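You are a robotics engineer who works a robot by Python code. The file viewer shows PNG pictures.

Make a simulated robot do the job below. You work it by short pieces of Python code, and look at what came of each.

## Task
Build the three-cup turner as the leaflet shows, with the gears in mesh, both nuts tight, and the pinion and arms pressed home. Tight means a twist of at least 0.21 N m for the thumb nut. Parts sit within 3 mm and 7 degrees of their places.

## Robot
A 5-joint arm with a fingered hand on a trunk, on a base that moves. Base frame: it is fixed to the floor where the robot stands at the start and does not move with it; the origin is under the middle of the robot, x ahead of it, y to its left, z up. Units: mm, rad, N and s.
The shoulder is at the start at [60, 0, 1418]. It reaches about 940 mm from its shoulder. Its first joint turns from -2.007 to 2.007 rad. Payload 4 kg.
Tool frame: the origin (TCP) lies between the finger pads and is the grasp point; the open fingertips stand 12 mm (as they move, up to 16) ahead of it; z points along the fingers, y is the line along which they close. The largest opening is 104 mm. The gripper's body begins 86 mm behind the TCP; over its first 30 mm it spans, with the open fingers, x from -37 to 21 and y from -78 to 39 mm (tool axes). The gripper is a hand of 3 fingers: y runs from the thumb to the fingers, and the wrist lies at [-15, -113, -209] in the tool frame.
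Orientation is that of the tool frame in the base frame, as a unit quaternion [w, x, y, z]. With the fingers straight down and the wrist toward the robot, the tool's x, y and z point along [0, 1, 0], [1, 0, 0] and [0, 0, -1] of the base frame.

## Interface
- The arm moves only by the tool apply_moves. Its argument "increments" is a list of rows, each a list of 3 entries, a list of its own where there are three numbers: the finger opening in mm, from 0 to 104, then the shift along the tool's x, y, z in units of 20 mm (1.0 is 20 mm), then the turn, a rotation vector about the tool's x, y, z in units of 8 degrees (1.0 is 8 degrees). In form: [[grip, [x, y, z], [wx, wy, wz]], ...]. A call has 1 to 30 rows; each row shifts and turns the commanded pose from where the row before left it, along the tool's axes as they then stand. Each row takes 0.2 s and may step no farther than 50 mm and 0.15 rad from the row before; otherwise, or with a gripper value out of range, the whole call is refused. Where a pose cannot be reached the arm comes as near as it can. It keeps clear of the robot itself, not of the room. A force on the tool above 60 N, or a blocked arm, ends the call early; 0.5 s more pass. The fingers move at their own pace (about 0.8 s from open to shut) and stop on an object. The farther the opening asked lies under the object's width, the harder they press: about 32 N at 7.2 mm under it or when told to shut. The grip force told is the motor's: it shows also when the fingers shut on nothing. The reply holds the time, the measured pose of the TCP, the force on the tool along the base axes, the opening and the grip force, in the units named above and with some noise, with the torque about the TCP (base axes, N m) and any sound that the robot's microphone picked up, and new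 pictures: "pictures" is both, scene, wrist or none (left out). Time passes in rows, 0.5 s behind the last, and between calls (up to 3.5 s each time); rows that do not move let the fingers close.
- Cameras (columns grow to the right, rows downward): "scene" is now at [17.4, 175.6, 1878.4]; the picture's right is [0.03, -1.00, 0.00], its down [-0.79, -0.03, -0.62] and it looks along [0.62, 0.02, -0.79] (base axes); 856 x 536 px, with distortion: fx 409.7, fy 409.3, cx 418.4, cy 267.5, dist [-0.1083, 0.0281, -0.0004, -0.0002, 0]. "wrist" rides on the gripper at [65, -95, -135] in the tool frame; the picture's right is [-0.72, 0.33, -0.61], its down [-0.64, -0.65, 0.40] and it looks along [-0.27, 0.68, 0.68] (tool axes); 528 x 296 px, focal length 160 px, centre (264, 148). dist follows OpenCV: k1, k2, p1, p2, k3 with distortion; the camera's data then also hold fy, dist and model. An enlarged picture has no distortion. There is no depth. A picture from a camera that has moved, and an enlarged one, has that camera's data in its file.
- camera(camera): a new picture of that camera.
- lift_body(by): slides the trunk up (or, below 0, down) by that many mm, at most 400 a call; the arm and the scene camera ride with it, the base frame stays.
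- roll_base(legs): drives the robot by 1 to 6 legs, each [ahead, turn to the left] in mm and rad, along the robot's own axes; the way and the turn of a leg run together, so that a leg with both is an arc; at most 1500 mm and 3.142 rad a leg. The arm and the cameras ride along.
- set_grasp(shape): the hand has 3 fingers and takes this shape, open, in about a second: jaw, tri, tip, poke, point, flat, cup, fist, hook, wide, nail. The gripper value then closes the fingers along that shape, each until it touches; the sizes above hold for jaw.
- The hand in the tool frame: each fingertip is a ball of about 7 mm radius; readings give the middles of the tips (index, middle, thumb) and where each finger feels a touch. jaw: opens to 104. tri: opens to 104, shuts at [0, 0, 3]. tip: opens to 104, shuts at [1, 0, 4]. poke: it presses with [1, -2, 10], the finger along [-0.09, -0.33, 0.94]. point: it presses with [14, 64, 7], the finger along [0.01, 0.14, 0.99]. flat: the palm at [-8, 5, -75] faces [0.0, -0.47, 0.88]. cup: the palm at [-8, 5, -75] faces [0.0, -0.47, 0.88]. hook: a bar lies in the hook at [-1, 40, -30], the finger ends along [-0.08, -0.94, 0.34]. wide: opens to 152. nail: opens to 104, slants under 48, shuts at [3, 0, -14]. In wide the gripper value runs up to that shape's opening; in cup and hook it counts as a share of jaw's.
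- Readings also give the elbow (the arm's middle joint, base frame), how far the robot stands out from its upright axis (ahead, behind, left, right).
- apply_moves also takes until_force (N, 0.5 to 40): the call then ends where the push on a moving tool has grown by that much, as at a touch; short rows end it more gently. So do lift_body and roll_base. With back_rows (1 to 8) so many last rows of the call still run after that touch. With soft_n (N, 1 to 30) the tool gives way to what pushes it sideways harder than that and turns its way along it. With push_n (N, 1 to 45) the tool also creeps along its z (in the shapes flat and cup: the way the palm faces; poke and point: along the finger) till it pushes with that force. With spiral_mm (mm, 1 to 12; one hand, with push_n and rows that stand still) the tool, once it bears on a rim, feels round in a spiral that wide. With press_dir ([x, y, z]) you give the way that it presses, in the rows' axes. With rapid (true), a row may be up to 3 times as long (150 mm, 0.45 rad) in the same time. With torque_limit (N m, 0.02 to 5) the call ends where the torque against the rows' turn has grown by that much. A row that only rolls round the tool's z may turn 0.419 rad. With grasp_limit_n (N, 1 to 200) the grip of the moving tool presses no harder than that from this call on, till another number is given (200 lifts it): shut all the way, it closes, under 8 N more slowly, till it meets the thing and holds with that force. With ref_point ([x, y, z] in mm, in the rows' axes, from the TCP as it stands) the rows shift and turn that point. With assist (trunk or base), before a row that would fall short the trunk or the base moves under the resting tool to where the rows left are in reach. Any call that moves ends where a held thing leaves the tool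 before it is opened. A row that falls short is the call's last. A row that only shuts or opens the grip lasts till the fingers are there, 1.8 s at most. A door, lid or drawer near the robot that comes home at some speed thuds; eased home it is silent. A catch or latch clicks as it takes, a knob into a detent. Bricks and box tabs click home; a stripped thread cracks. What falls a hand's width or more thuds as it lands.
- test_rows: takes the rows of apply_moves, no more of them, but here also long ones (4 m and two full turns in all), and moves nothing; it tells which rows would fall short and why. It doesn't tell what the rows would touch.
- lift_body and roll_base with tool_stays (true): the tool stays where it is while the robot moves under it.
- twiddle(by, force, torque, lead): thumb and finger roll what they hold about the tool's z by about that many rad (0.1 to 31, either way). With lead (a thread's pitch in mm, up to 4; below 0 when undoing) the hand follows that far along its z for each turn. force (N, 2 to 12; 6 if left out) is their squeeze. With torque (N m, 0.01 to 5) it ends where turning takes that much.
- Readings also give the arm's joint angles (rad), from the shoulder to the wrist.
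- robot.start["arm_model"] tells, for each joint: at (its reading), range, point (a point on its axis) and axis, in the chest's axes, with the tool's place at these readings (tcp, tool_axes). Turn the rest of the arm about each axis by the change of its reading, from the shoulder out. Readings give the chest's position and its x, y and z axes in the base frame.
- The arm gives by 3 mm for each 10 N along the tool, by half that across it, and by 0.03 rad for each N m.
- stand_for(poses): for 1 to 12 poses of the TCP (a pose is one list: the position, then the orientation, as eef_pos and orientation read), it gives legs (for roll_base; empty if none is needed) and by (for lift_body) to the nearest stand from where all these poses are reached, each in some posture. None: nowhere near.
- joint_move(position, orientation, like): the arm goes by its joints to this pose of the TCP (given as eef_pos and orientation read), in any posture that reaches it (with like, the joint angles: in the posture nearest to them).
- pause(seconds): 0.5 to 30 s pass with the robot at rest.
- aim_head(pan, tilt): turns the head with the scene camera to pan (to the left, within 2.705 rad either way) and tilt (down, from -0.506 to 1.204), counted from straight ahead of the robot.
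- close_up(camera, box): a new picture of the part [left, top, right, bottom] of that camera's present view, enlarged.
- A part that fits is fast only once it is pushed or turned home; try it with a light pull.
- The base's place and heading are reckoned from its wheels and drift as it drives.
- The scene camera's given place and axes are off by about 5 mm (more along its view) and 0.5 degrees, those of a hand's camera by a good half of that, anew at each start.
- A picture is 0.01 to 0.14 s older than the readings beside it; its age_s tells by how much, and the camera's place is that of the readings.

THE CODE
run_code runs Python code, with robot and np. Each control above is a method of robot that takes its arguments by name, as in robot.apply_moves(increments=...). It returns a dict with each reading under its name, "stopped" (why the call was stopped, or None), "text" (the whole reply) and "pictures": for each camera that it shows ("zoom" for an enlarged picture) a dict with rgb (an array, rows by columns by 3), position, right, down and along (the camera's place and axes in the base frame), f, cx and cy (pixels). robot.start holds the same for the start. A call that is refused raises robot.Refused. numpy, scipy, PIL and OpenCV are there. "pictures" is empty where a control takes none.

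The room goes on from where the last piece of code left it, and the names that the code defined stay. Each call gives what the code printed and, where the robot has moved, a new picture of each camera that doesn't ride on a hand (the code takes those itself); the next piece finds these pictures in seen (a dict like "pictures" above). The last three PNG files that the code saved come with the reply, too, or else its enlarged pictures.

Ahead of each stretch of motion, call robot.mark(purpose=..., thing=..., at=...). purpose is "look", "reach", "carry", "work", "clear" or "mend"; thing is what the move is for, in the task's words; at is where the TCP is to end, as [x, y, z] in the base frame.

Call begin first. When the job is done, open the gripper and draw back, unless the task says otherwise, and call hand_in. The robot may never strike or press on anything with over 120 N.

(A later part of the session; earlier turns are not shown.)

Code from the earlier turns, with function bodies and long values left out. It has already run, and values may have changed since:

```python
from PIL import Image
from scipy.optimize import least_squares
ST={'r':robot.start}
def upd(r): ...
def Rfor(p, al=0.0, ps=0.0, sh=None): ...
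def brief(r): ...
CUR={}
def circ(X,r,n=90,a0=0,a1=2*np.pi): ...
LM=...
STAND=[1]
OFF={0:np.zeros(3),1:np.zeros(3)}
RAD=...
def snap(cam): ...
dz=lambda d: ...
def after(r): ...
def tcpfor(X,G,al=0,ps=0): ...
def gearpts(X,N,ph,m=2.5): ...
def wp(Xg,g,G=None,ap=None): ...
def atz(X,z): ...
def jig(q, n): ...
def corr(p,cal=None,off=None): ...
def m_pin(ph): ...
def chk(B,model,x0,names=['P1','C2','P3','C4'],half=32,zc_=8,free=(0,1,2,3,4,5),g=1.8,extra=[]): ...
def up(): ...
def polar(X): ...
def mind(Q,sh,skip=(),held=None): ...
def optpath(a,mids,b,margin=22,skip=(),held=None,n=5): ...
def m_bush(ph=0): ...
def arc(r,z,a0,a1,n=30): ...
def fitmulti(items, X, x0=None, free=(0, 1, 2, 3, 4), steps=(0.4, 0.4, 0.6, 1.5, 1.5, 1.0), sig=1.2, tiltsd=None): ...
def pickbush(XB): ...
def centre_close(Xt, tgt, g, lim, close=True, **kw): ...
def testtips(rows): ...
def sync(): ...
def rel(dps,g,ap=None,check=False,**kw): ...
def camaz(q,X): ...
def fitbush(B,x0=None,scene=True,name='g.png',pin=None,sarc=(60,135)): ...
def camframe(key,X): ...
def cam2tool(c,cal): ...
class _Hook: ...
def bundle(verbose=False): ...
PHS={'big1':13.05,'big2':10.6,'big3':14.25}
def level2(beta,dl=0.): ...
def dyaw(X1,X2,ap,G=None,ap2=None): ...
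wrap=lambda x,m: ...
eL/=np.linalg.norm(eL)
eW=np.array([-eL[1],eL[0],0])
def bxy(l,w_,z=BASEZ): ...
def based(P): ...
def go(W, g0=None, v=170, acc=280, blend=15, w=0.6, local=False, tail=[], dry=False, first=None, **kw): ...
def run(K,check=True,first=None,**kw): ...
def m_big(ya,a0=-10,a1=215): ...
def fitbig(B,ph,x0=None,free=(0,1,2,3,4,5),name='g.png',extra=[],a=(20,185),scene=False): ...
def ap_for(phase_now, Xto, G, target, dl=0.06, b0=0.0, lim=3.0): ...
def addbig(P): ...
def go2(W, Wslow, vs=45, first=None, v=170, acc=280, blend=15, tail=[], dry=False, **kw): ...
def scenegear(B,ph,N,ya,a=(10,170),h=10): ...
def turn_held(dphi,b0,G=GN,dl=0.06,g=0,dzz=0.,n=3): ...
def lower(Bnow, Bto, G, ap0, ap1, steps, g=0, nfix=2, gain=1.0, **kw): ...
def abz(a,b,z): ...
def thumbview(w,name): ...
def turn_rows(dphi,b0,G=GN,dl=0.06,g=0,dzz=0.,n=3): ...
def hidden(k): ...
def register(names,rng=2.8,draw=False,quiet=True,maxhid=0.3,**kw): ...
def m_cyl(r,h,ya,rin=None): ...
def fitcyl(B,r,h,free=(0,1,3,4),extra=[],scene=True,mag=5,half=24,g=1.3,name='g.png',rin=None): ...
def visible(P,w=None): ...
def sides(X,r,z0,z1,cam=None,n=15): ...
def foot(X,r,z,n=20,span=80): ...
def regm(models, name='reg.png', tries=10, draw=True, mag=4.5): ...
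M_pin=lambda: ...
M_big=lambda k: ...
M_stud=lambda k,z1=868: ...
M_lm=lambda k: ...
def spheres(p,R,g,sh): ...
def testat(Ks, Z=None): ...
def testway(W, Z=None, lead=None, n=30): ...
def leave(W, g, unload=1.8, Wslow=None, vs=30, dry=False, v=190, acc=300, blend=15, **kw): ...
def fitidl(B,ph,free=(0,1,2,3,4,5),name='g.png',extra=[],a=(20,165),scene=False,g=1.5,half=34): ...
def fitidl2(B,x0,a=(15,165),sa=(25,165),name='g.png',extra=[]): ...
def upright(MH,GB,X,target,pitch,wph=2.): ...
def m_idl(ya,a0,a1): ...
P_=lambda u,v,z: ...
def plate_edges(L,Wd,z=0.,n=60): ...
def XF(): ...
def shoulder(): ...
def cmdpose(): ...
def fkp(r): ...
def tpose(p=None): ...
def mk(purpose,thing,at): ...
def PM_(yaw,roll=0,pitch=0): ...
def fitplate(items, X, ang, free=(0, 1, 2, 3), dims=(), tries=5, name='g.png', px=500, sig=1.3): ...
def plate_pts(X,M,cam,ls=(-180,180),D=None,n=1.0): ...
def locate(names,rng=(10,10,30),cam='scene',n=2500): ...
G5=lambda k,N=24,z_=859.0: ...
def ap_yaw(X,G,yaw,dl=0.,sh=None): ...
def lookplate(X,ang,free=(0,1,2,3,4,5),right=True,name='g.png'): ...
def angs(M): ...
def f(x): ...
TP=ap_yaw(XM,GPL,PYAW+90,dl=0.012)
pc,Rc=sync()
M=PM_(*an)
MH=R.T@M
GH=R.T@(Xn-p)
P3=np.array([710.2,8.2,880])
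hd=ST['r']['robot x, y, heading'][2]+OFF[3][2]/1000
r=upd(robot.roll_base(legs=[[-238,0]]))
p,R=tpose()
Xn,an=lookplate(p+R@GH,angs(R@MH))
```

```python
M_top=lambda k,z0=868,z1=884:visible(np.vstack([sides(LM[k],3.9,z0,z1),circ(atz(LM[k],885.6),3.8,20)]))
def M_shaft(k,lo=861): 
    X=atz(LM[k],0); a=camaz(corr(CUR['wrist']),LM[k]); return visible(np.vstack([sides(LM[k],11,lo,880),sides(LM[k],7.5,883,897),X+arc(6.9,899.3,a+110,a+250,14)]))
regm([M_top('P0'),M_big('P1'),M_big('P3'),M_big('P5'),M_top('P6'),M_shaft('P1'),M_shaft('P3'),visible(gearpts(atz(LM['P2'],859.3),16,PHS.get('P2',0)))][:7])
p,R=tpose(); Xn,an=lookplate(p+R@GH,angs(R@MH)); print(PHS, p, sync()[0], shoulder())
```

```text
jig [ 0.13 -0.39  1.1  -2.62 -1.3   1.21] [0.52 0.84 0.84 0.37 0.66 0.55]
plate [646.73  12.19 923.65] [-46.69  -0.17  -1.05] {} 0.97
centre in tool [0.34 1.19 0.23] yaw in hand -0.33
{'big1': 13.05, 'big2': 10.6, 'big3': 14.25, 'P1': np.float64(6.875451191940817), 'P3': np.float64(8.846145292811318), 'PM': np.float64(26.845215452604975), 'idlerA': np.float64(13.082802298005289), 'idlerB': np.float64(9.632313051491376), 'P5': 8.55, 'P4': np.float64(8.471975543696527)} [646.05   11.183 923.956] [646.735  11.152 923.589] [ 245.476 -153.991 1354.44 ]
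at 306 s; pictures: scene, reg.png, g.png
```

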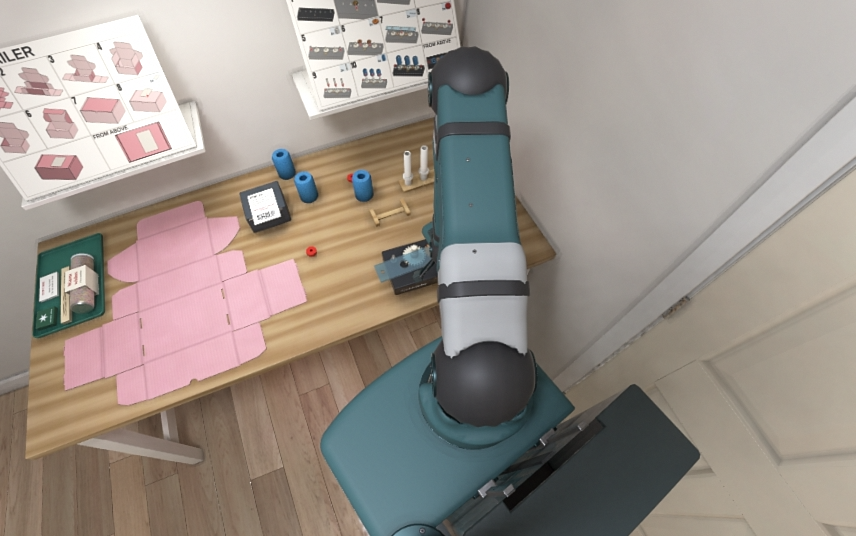

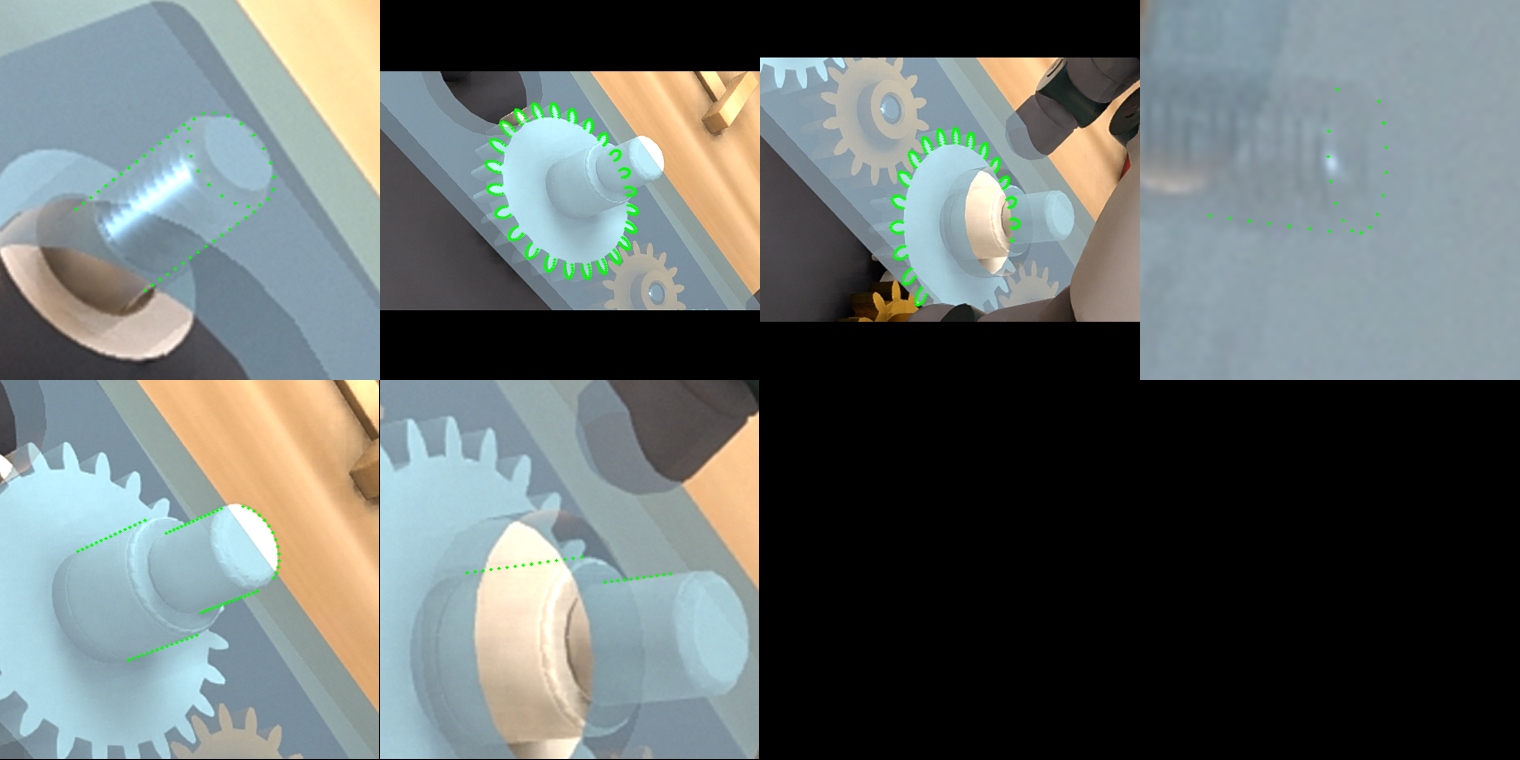

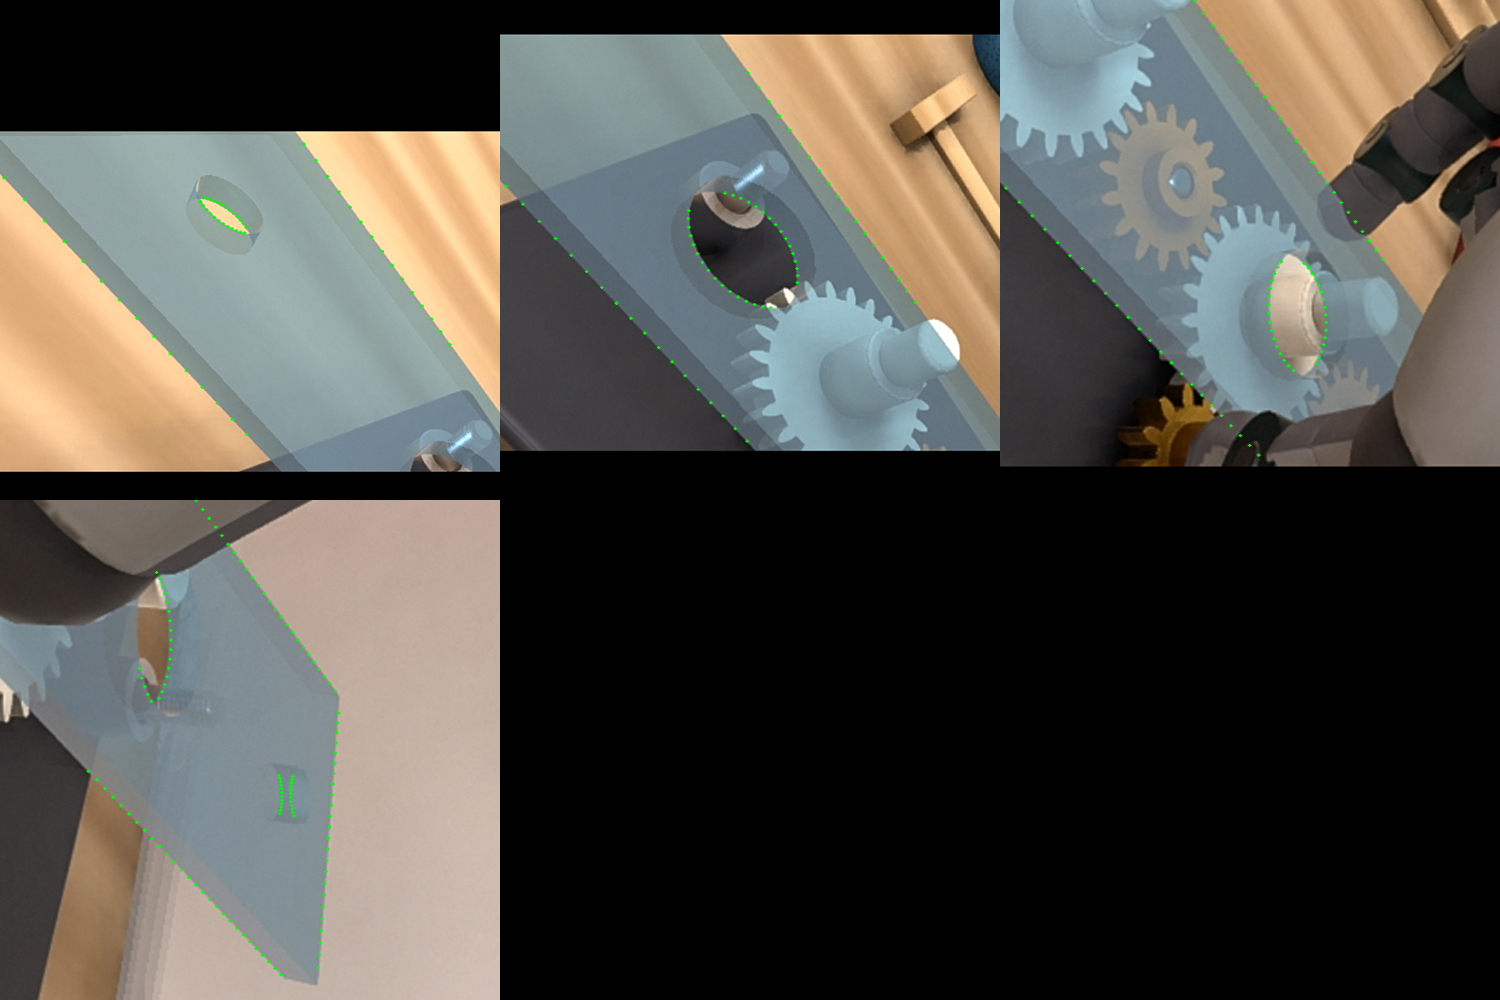

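```python
M=PM_(*an); p,R=tpose(); MH=R.T@M; GH=R.T@(Xn-p); P3=np.array([710.2,8.2,898.6])
def ap_plate(X,yaw=-50.28):
    def f(ap):
        pp=tcpfor(X,GH,*ap); a=angs(Rfor(pp,*ap)@MH); return [a[0]-yaw,a[1]]
    ap=tuple(least_squares(f,TP).x); pp=tcpfor(X,GH,*ap); print('ap',np.degrees(ap),angs(Rfor(pp,*ap)@MH)); return ap
TP2=ap_plate(P3); TL=TP2
r=go2([wp(atz(P3,922),0,G=GH,ap=TP2),wp(atz(P3,912),0,G=GH,ap=TP2)],wp(P3,0,G=GH,ap=TP2),vs=25,v=90,acc=180,blend=8); print(r.get('touch'))
regm([M_top('P0'),M_big('P1'),M_big('P3'),M_top('P6'),M_shaft('P1'),M_shaft('P3')])
p,R=tpose(); Xn,an=lookplate(p+R@GH,angs(R@MH)); M=PM_(*an)
def holes(Xn,M):
    for k,l in(('P0',-158.2),('P1',-100),('P3',0),('P5',100),('P6',158.2)):
        h=Xn+l*M[:,0]-5.4*M[:,2]; d=h-LM[k]; print(k,'l %.2f w %.2f underside %.1f'%(d[:2]@eL[:2],d[:2]@eW[:2],h[2]))
holes(Xn,M)
```

```text
ap [  3.836 -26.188] [-50.28    0.     -0.607]
10 ({'pinion': (26.0, 9, 15), 'base': (41.0, 9, 15), 'gP3': (-1.5, 9, 0), 'iP2': (39.5, 9, 15), 'iP4': (37.9, 9, 0)}, 386, 445)
{'clock': 308.3, 'eef_pos': [708.9, 14.1, 900.0], 'contact_force': [0.2, -0.9, -1.9], 'ft_torque': [0.0, 0.0, -0.01], 'opening': 44.7, 'gripper_force': 12.0, 'fingertips': [[0.4, 30.6, 4.3], [-8.9, -3.6, -58.3], [-0.6, -29.7, 2.9]], 'joint angles': [0.649, 1.155, 0.0, 1.977, 0.0, -0.703, -0.459], 'chest position': [218.6, -205.5, 1354.0], 'stopped': None}
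  > touch: [[0.1, 25.6, 4.0], -, [0.9, -23.5, 2.3]]
  > joints allow a turn about the tool's z of: [0.0, 0.0]
   seen [707.94   6.32 900.73] fk [710.5    6.53 899.42] cmd [709.46   7.23 898.9 ] tilt [-4.   2.2  2.4]
[[0.1, 25.6, 4.0], None, [0.9, -23.5, 2.3]]
  jig [ 0.39 -0.67 -0.09 -2.35 -0.46 -0.31] [0.55 0.79 0.88 0.35 0.85 0.54]
plate [709.15   6.56 900.38] [-50.15  -0.1   -0.86] {} 0.81
centre in tool [0.28 1.23 0.27] yaw in hand -0.32
P0 l 0.69 w -2.21 underside 892.6
P1 l 0.70 w -2.08 underside 893.5
P3 l 0.69 w -1.84 underside 895.0
P5 l 0.67 w -1.60 underside 896.5
P6 l 0.70 w -1.48 underside 897.4
at 308 s; pictures: scene, reg.png, g.png
```

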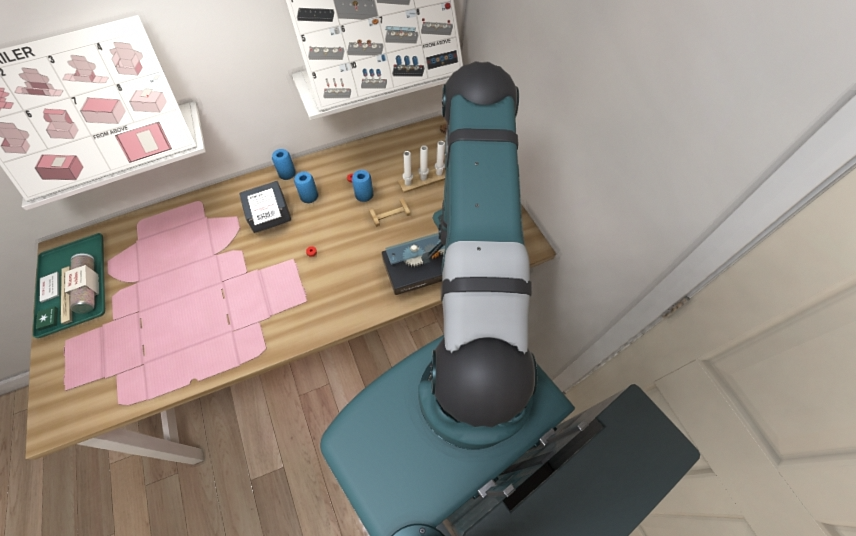

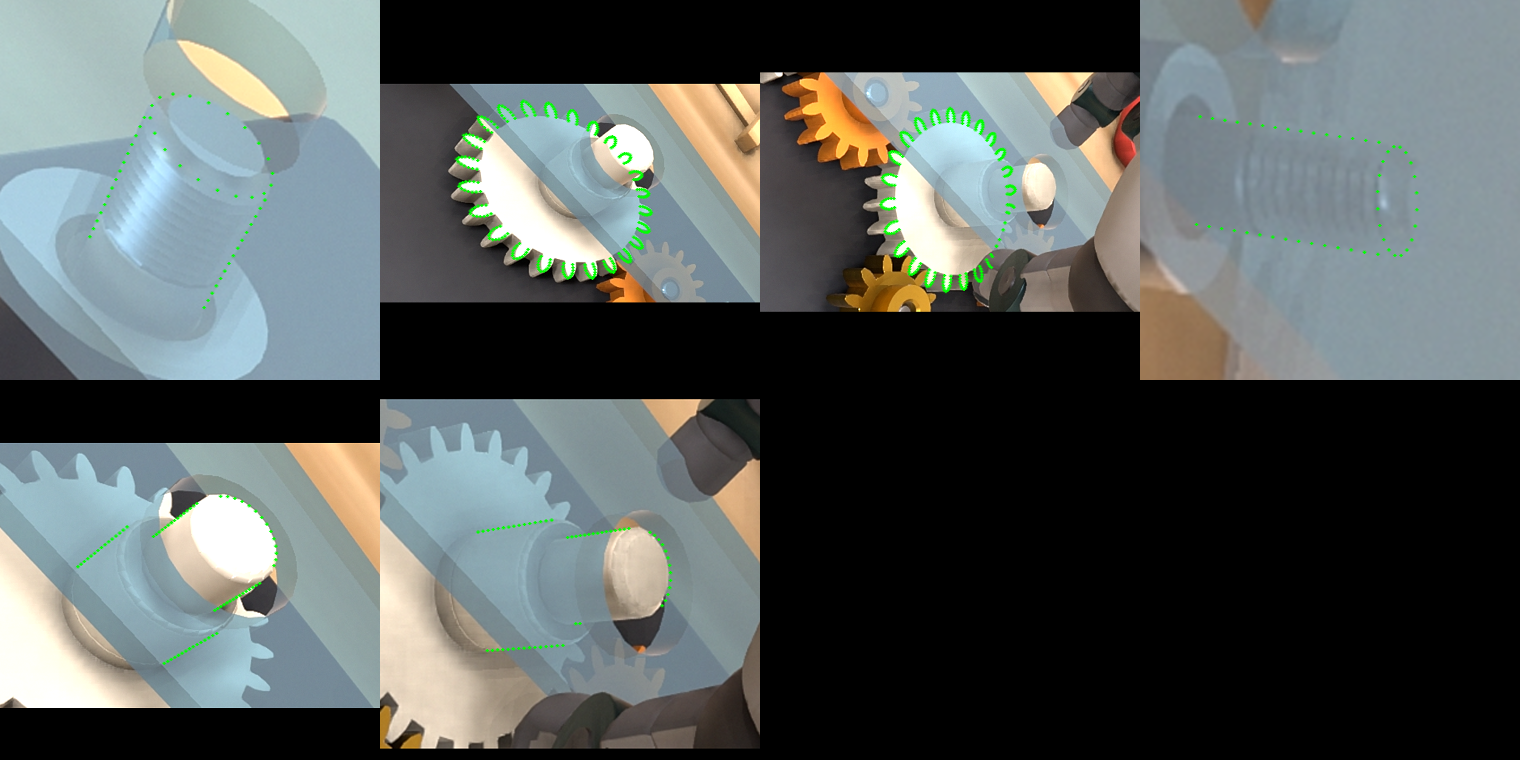

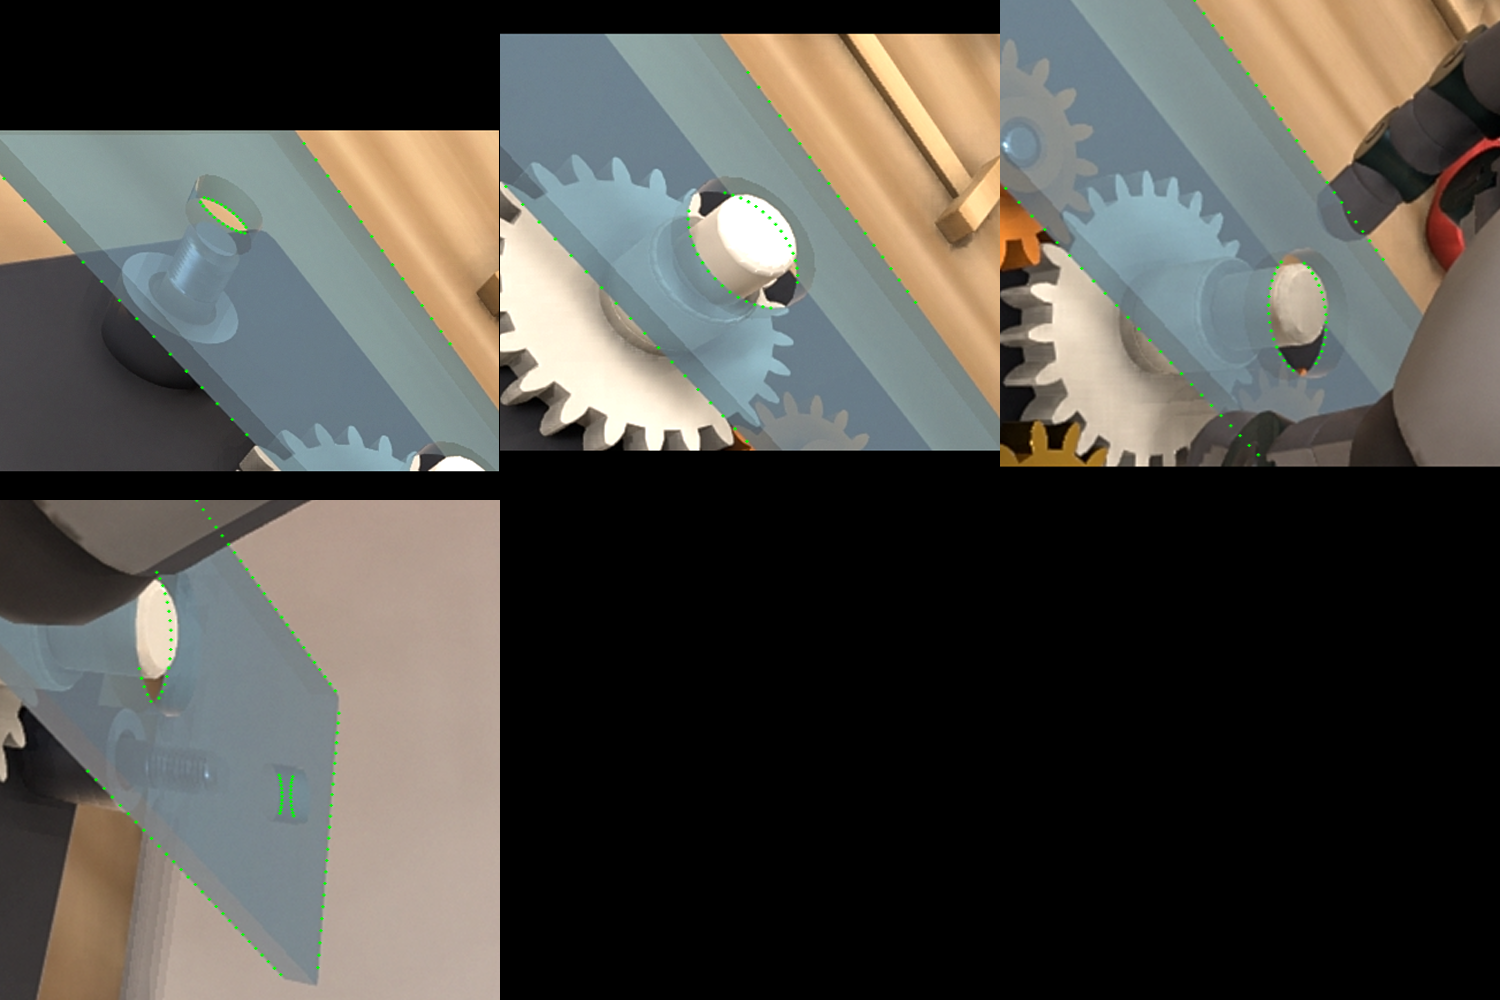

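```python
r=lower(Xn,P3,GH,TP2,TP2,[1.2,1.2,0.8],g=0,nfix=2,gain=0.8); print(r.get('touch'))
def chkplate():
    global Xn,an,M
    regm([M_top('P0'),M_big('P1'),M_big('P3'),M_top('P6'),M_shaft('P1'),M_shaft('P3')])
    p,R=tpose(); Xn,an=lookplate(p+R@GH,angs(R@MH)); M=PM_(*an); holes(Xn,M)
chkplate()
```

```text
{'clock': 309.2, 'eef_pos': [711.5, 17.7, 895.1], 'contact_force': [0.0, 0.8, -1.0], 'ft_torque': [-0.04, 0.02, 0.01], 'opening': 44.7, 'gripper_force': 12.0, 'fingertips': [[0.4, 30.6, 4.3], [-8.9, -3.6, -58.3], [-0.6, -29.7, 2.9]], 'joint angles': [0.648, 1.171, 0.0, 1.958, 0.0, -0.698, -0.459], 'chest position': [218.7, -205.5, 1354.0], 'stopped': None}
  > touch: [[0.8, 27.0, 3.9], -, [-0.5, -22.5, 2.9]]
  > joints allow a turn about the tool's z of: [0.0, 0.0]
   seen [709.95   6.31 895.61] fk [712.57   7.74 894.04] cmd [710.25   8.69 895.8 ] tilt [-0.5  2.  -1.4]
[[0.8, 27.0, 3.9], None, [-0.5, -22.5, 2.9]]
  jig [ 0.88  1.31  0.21 -3.31 -1.33  1.62] [0.59 0.78 0.88 0.37 0.9  0.59]
plate [711.72   8.39 895.66] [-50.1   -0.1   -0.77] {} 0.78
centre in tool [0.17 1.14 0.24] yaw in hand -0.32
P0 l 0.92 w 0.78 underside 888.1
P1 l 0.92 w 0.96 underside 888.9
P3 l 0.92 w 1.30 underside 890.3
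P5 l 0.90 w 1.64 underside 891.6
P6 l 0.93 w 1.82 underside 892.4
at 309 s; pictures: scene, reg.png, g.png
```

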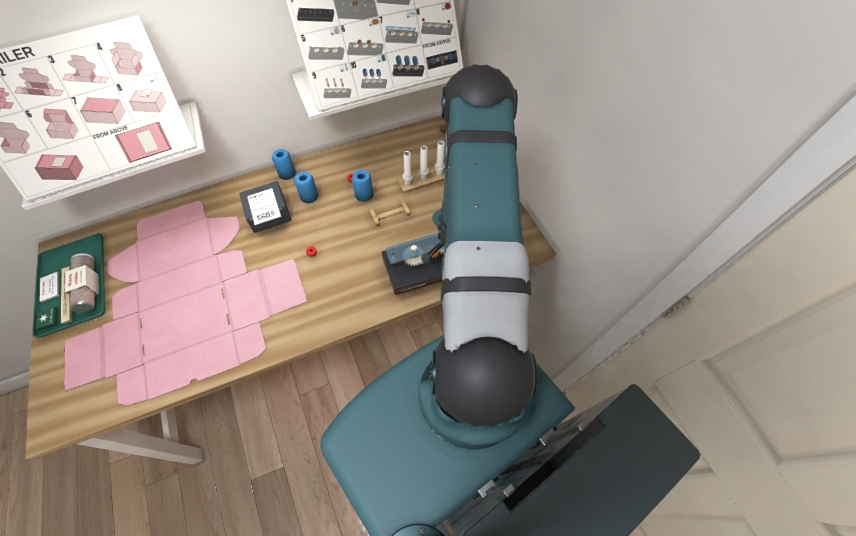

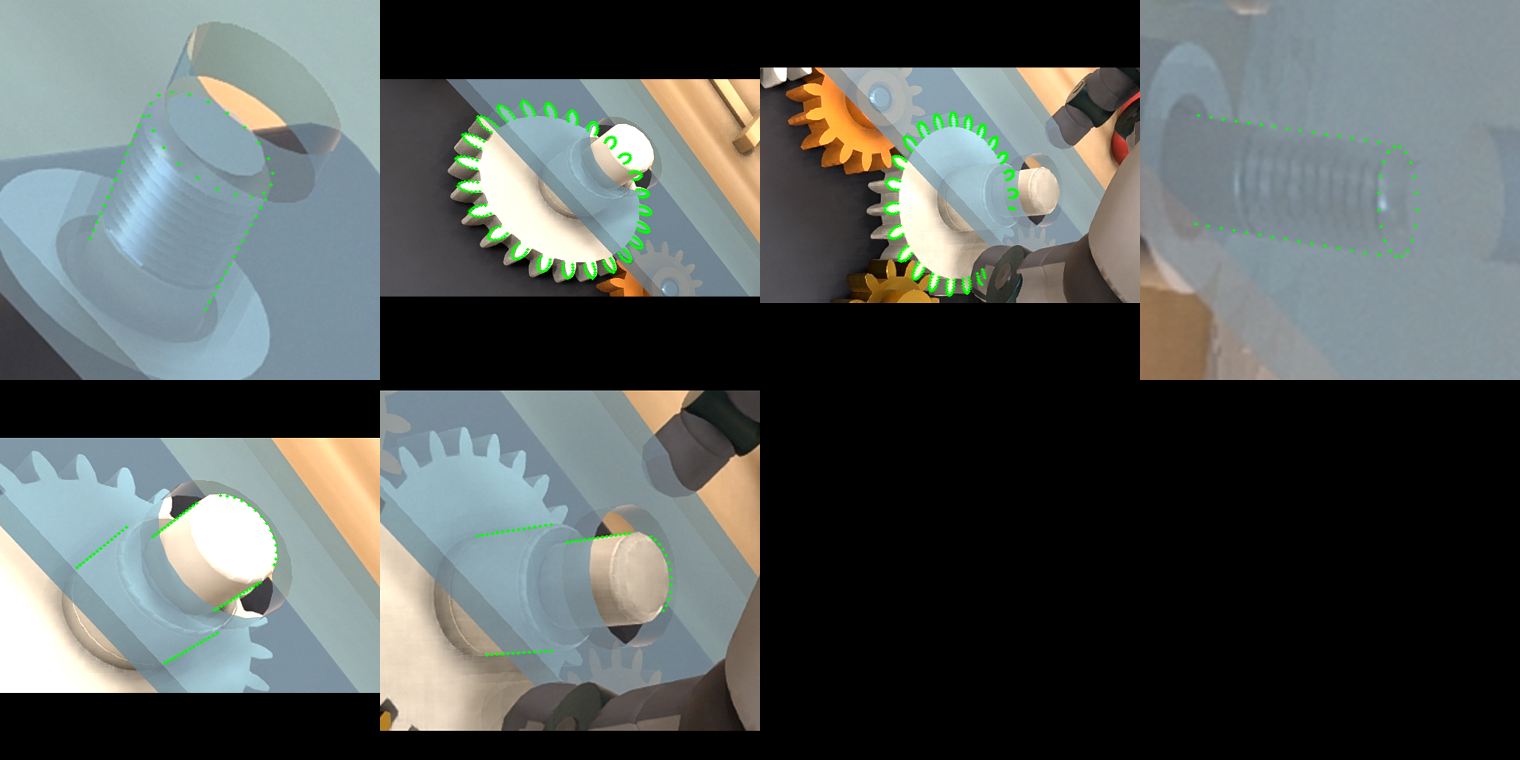

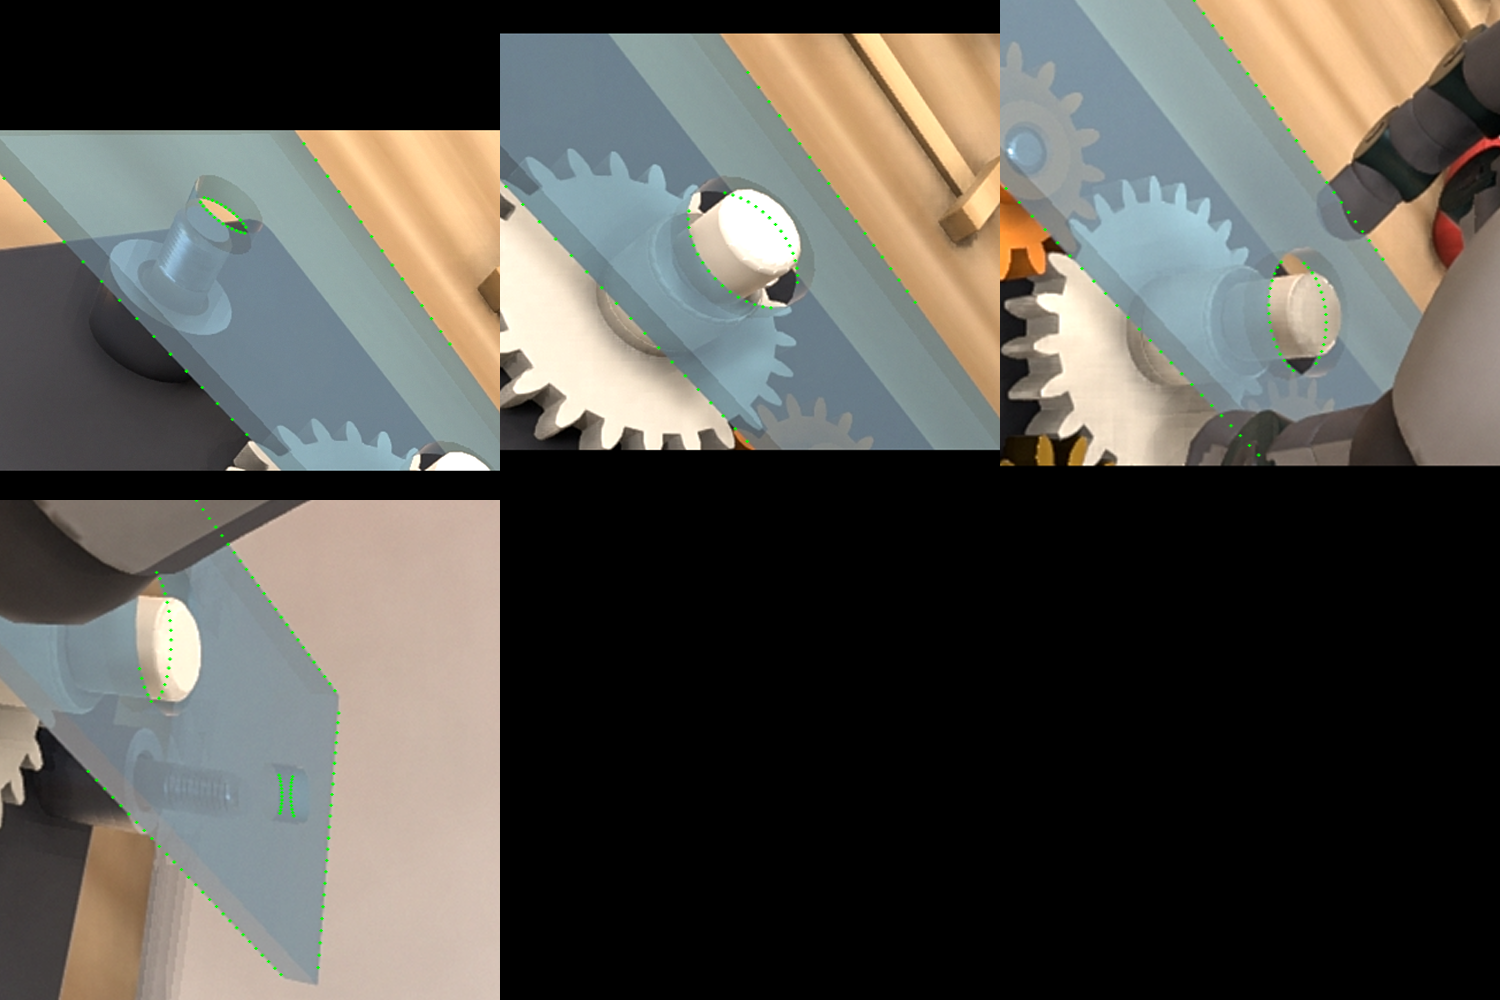

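```python
TP3=ap_plate(P3,yaw=-50.28-0.15); TL=TP3
r=lower(Xn,P3,GH,TP2,TP3,[0.4,0.8,1.5,2,2,2,2,2],g=0,nfix=2,gain=0.9,until_force=4); print(r.get('touch'))
chkplate()
```

```text
ap [  3.782 -25.963] [-50.43    0.     -0.451]
{'clock': 311.3, 'eef_pos': [708.7, 18.1, 882.6], 'contact_force': [0.0, -0.6, -0.1], 'ft_torque': [-0.01, 0.02, 0.03], 'opening': 44.6, 'gripper_force': 12.1, 'fingertips': [[0.4, 30.6, 4.3], [-8.9, -3.6, -58.3], [-0.6, -29.7, 2.9]], 'joint angles': [0.646, 1.206, 0.0, 1.939, 0.0, -0.716, -0.457], 'chest position': [218.6, -205.5, 1354.0], 'stopped': None}
  > touch: [[-0.1, 27.1, 4.8], -, [-0.4, -22.7, 2.7]]
  > joints allow a turn about the tool's z of: [0.0, 0.0]
   seen [708.     6.84 883.66] fk [710.17   8.14 882.15] cmd [708.82   8.37 883.13] tilt [-2.8 -0.9  2.9]
[[-0.1, 27.1, 4.8], None, [-0.4, -22.7, 2.7]]
  jig [ 0.18  0.55 -0.08 -2.76  0.08  0.44] [0.69 0.73 0.81 0.47 0.9  0.58]
plate [708.95   8.25 883.43] [-50.21   0.05  -1.72] {} 0.79
centre in tool [0.26 1.14 0.18] yaw in hand -0.45
P0 l -0.60 w -1.11 underside 873.3
P1 l -0.61 w -1.05 underside 875.0
P3 l -0.65 w -0.91 underside 878.0
P5 l -0.71 w -0.78 underside 881.0
P6 l -0.70 w -0.71 underside 882.8
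at 311 s; pictures: scene, reg.png, g.png
```

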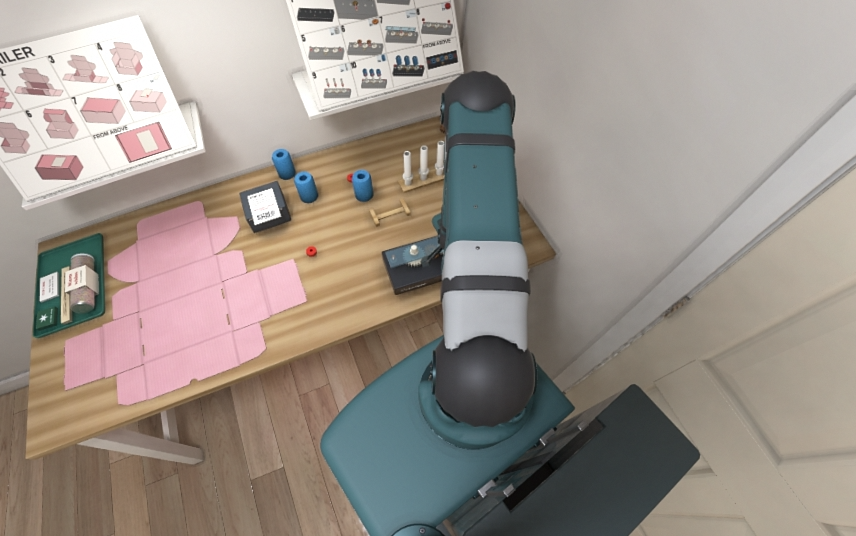

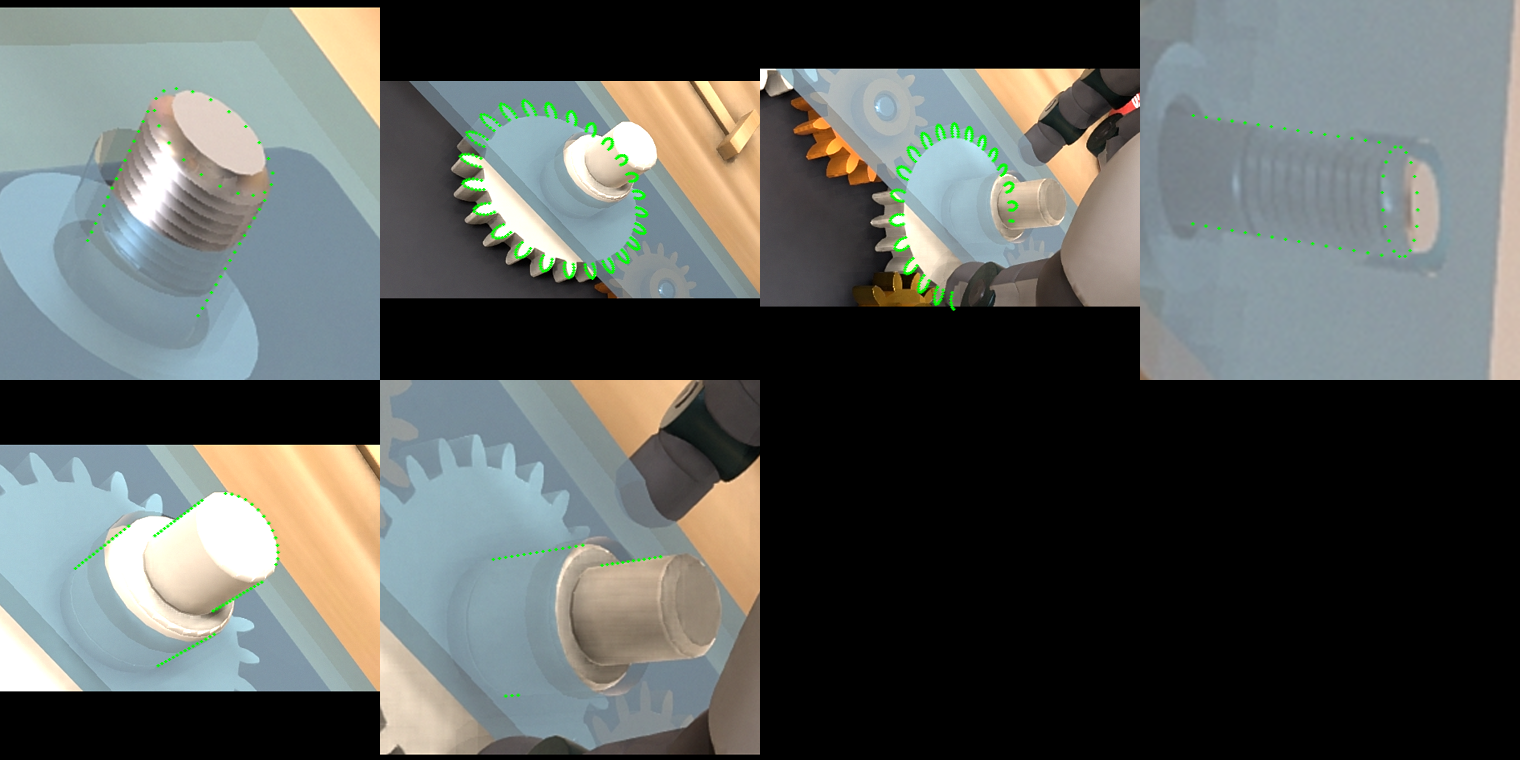

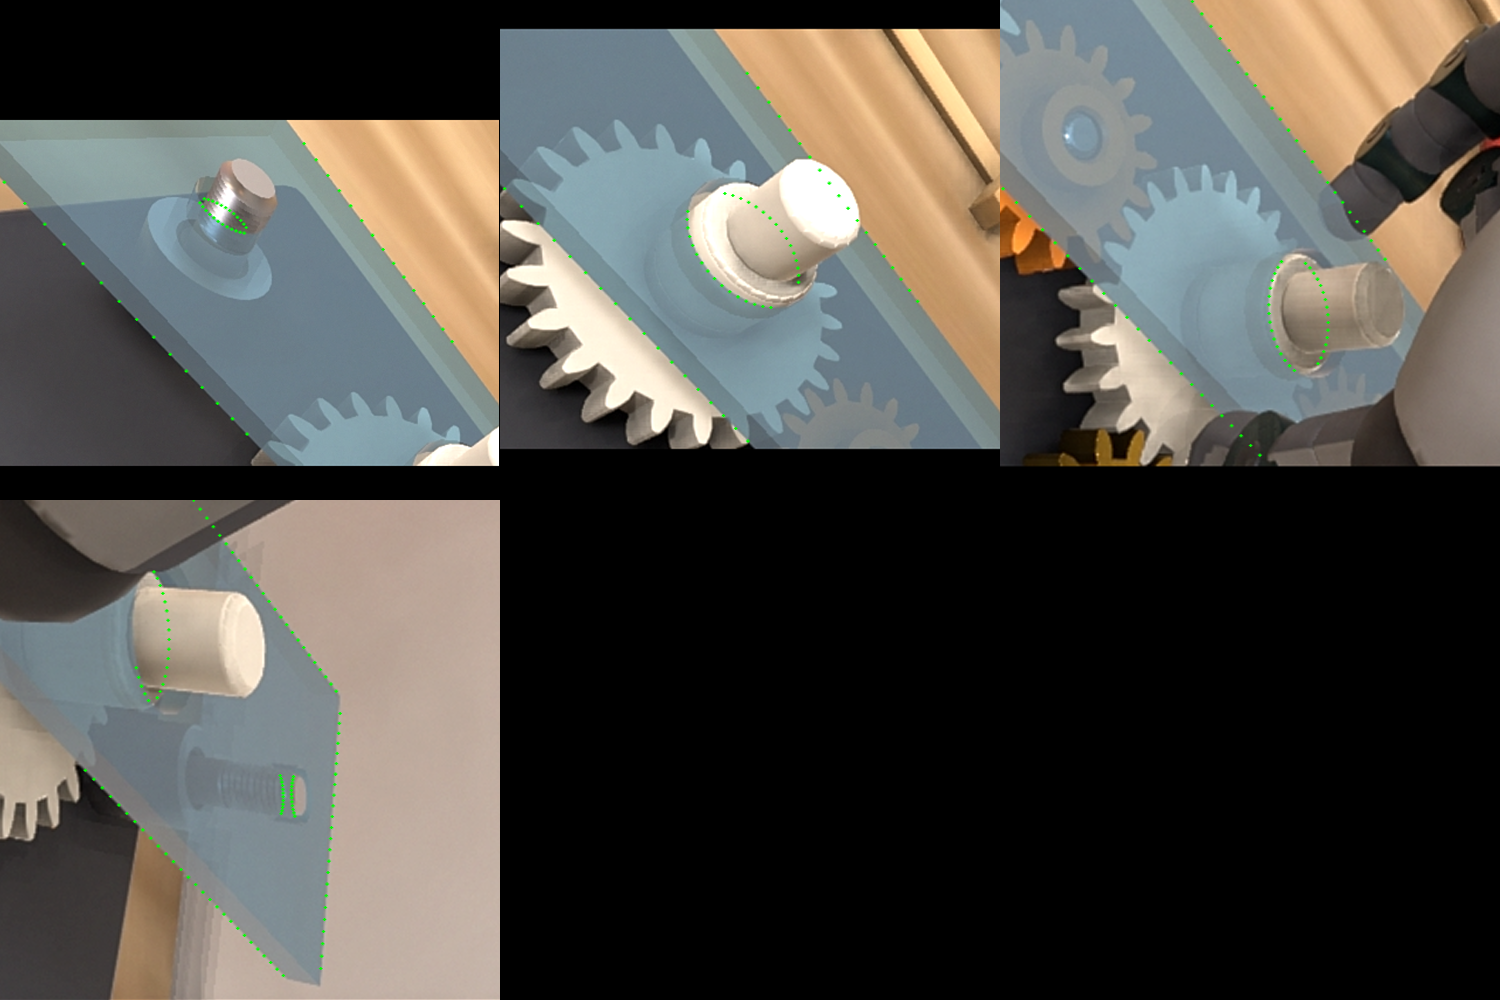

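```python
r=lower(Xn,P3,GH,TP3,TP3,[1.2,1.6,1.6,1.4,1.0],g=0,nfix=2,gain=0.6,until_force=4); print(r.get('touch'))
M_top=lambda k,z0=874,z1=884:visible(np.vstack([sides(LM[k],3.9,z0,z1),circ(atz(LM[k],886.4),3.05,20)]))
chkplate()
```

```text
{'clock': 312.5, 'eef_pos': [710.3, 16.8, 876.5], 'contact_force': [-0.4, 0.3, -1.0], 'ft_torque': [0.0, 0.01, 0.02], 'opening': 44.6, 'gripper_force': 11.6, 'fingertips': [[0.4, 30.6, 4.3], [-8.9, -3.6, -58.3], [-0.6, -29.7, 2.9]], 'joint angles': [0.646, 1.223, 0.0, 1.925, 0.0, -0.719, -0.457], 'chest position': [218.7, -205.5, 1354.0], 'stopped': None}
  > touch: [[-0.3, 26.8, 3.7], -, [0.3, -22.5, 2.7]]
  > joints allow a turn about the tool's z of: [0.0, 0.0]
   seen [707.43   7.16 876.88] fk [710.62   8.13 876.42] cmd [709.57   8.57 876.36] tilt [-4.6  0.7  1.7]
[[-0.3, 26.8, 3.7], None, [0.3, -22.5, 2.7]]
  jig [ 1.11 -0.25  0.45 -3.83 -1.34  1.08] [0.94 0.71 0.74 0.55 0.9  0.68]
plate [709.29   7.65 877.35] [-50.23  -0.27  -0.84] {} 0.77
centre in tool [0.18 1.04 0.06] yaw in hand -0.43
P0 l -0.06 w -1.21 underside 869.6
P1 l -0.05 w -1.17 underside 870.5
P3 l -0.06 w -1.06 underside 872.0
P5 l -0.08 w -0.96 underside 873.4
P6 l -0.05 w -0.91 underside 874.3
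at 313 s; pictures: scene, reg.png, g.png
```

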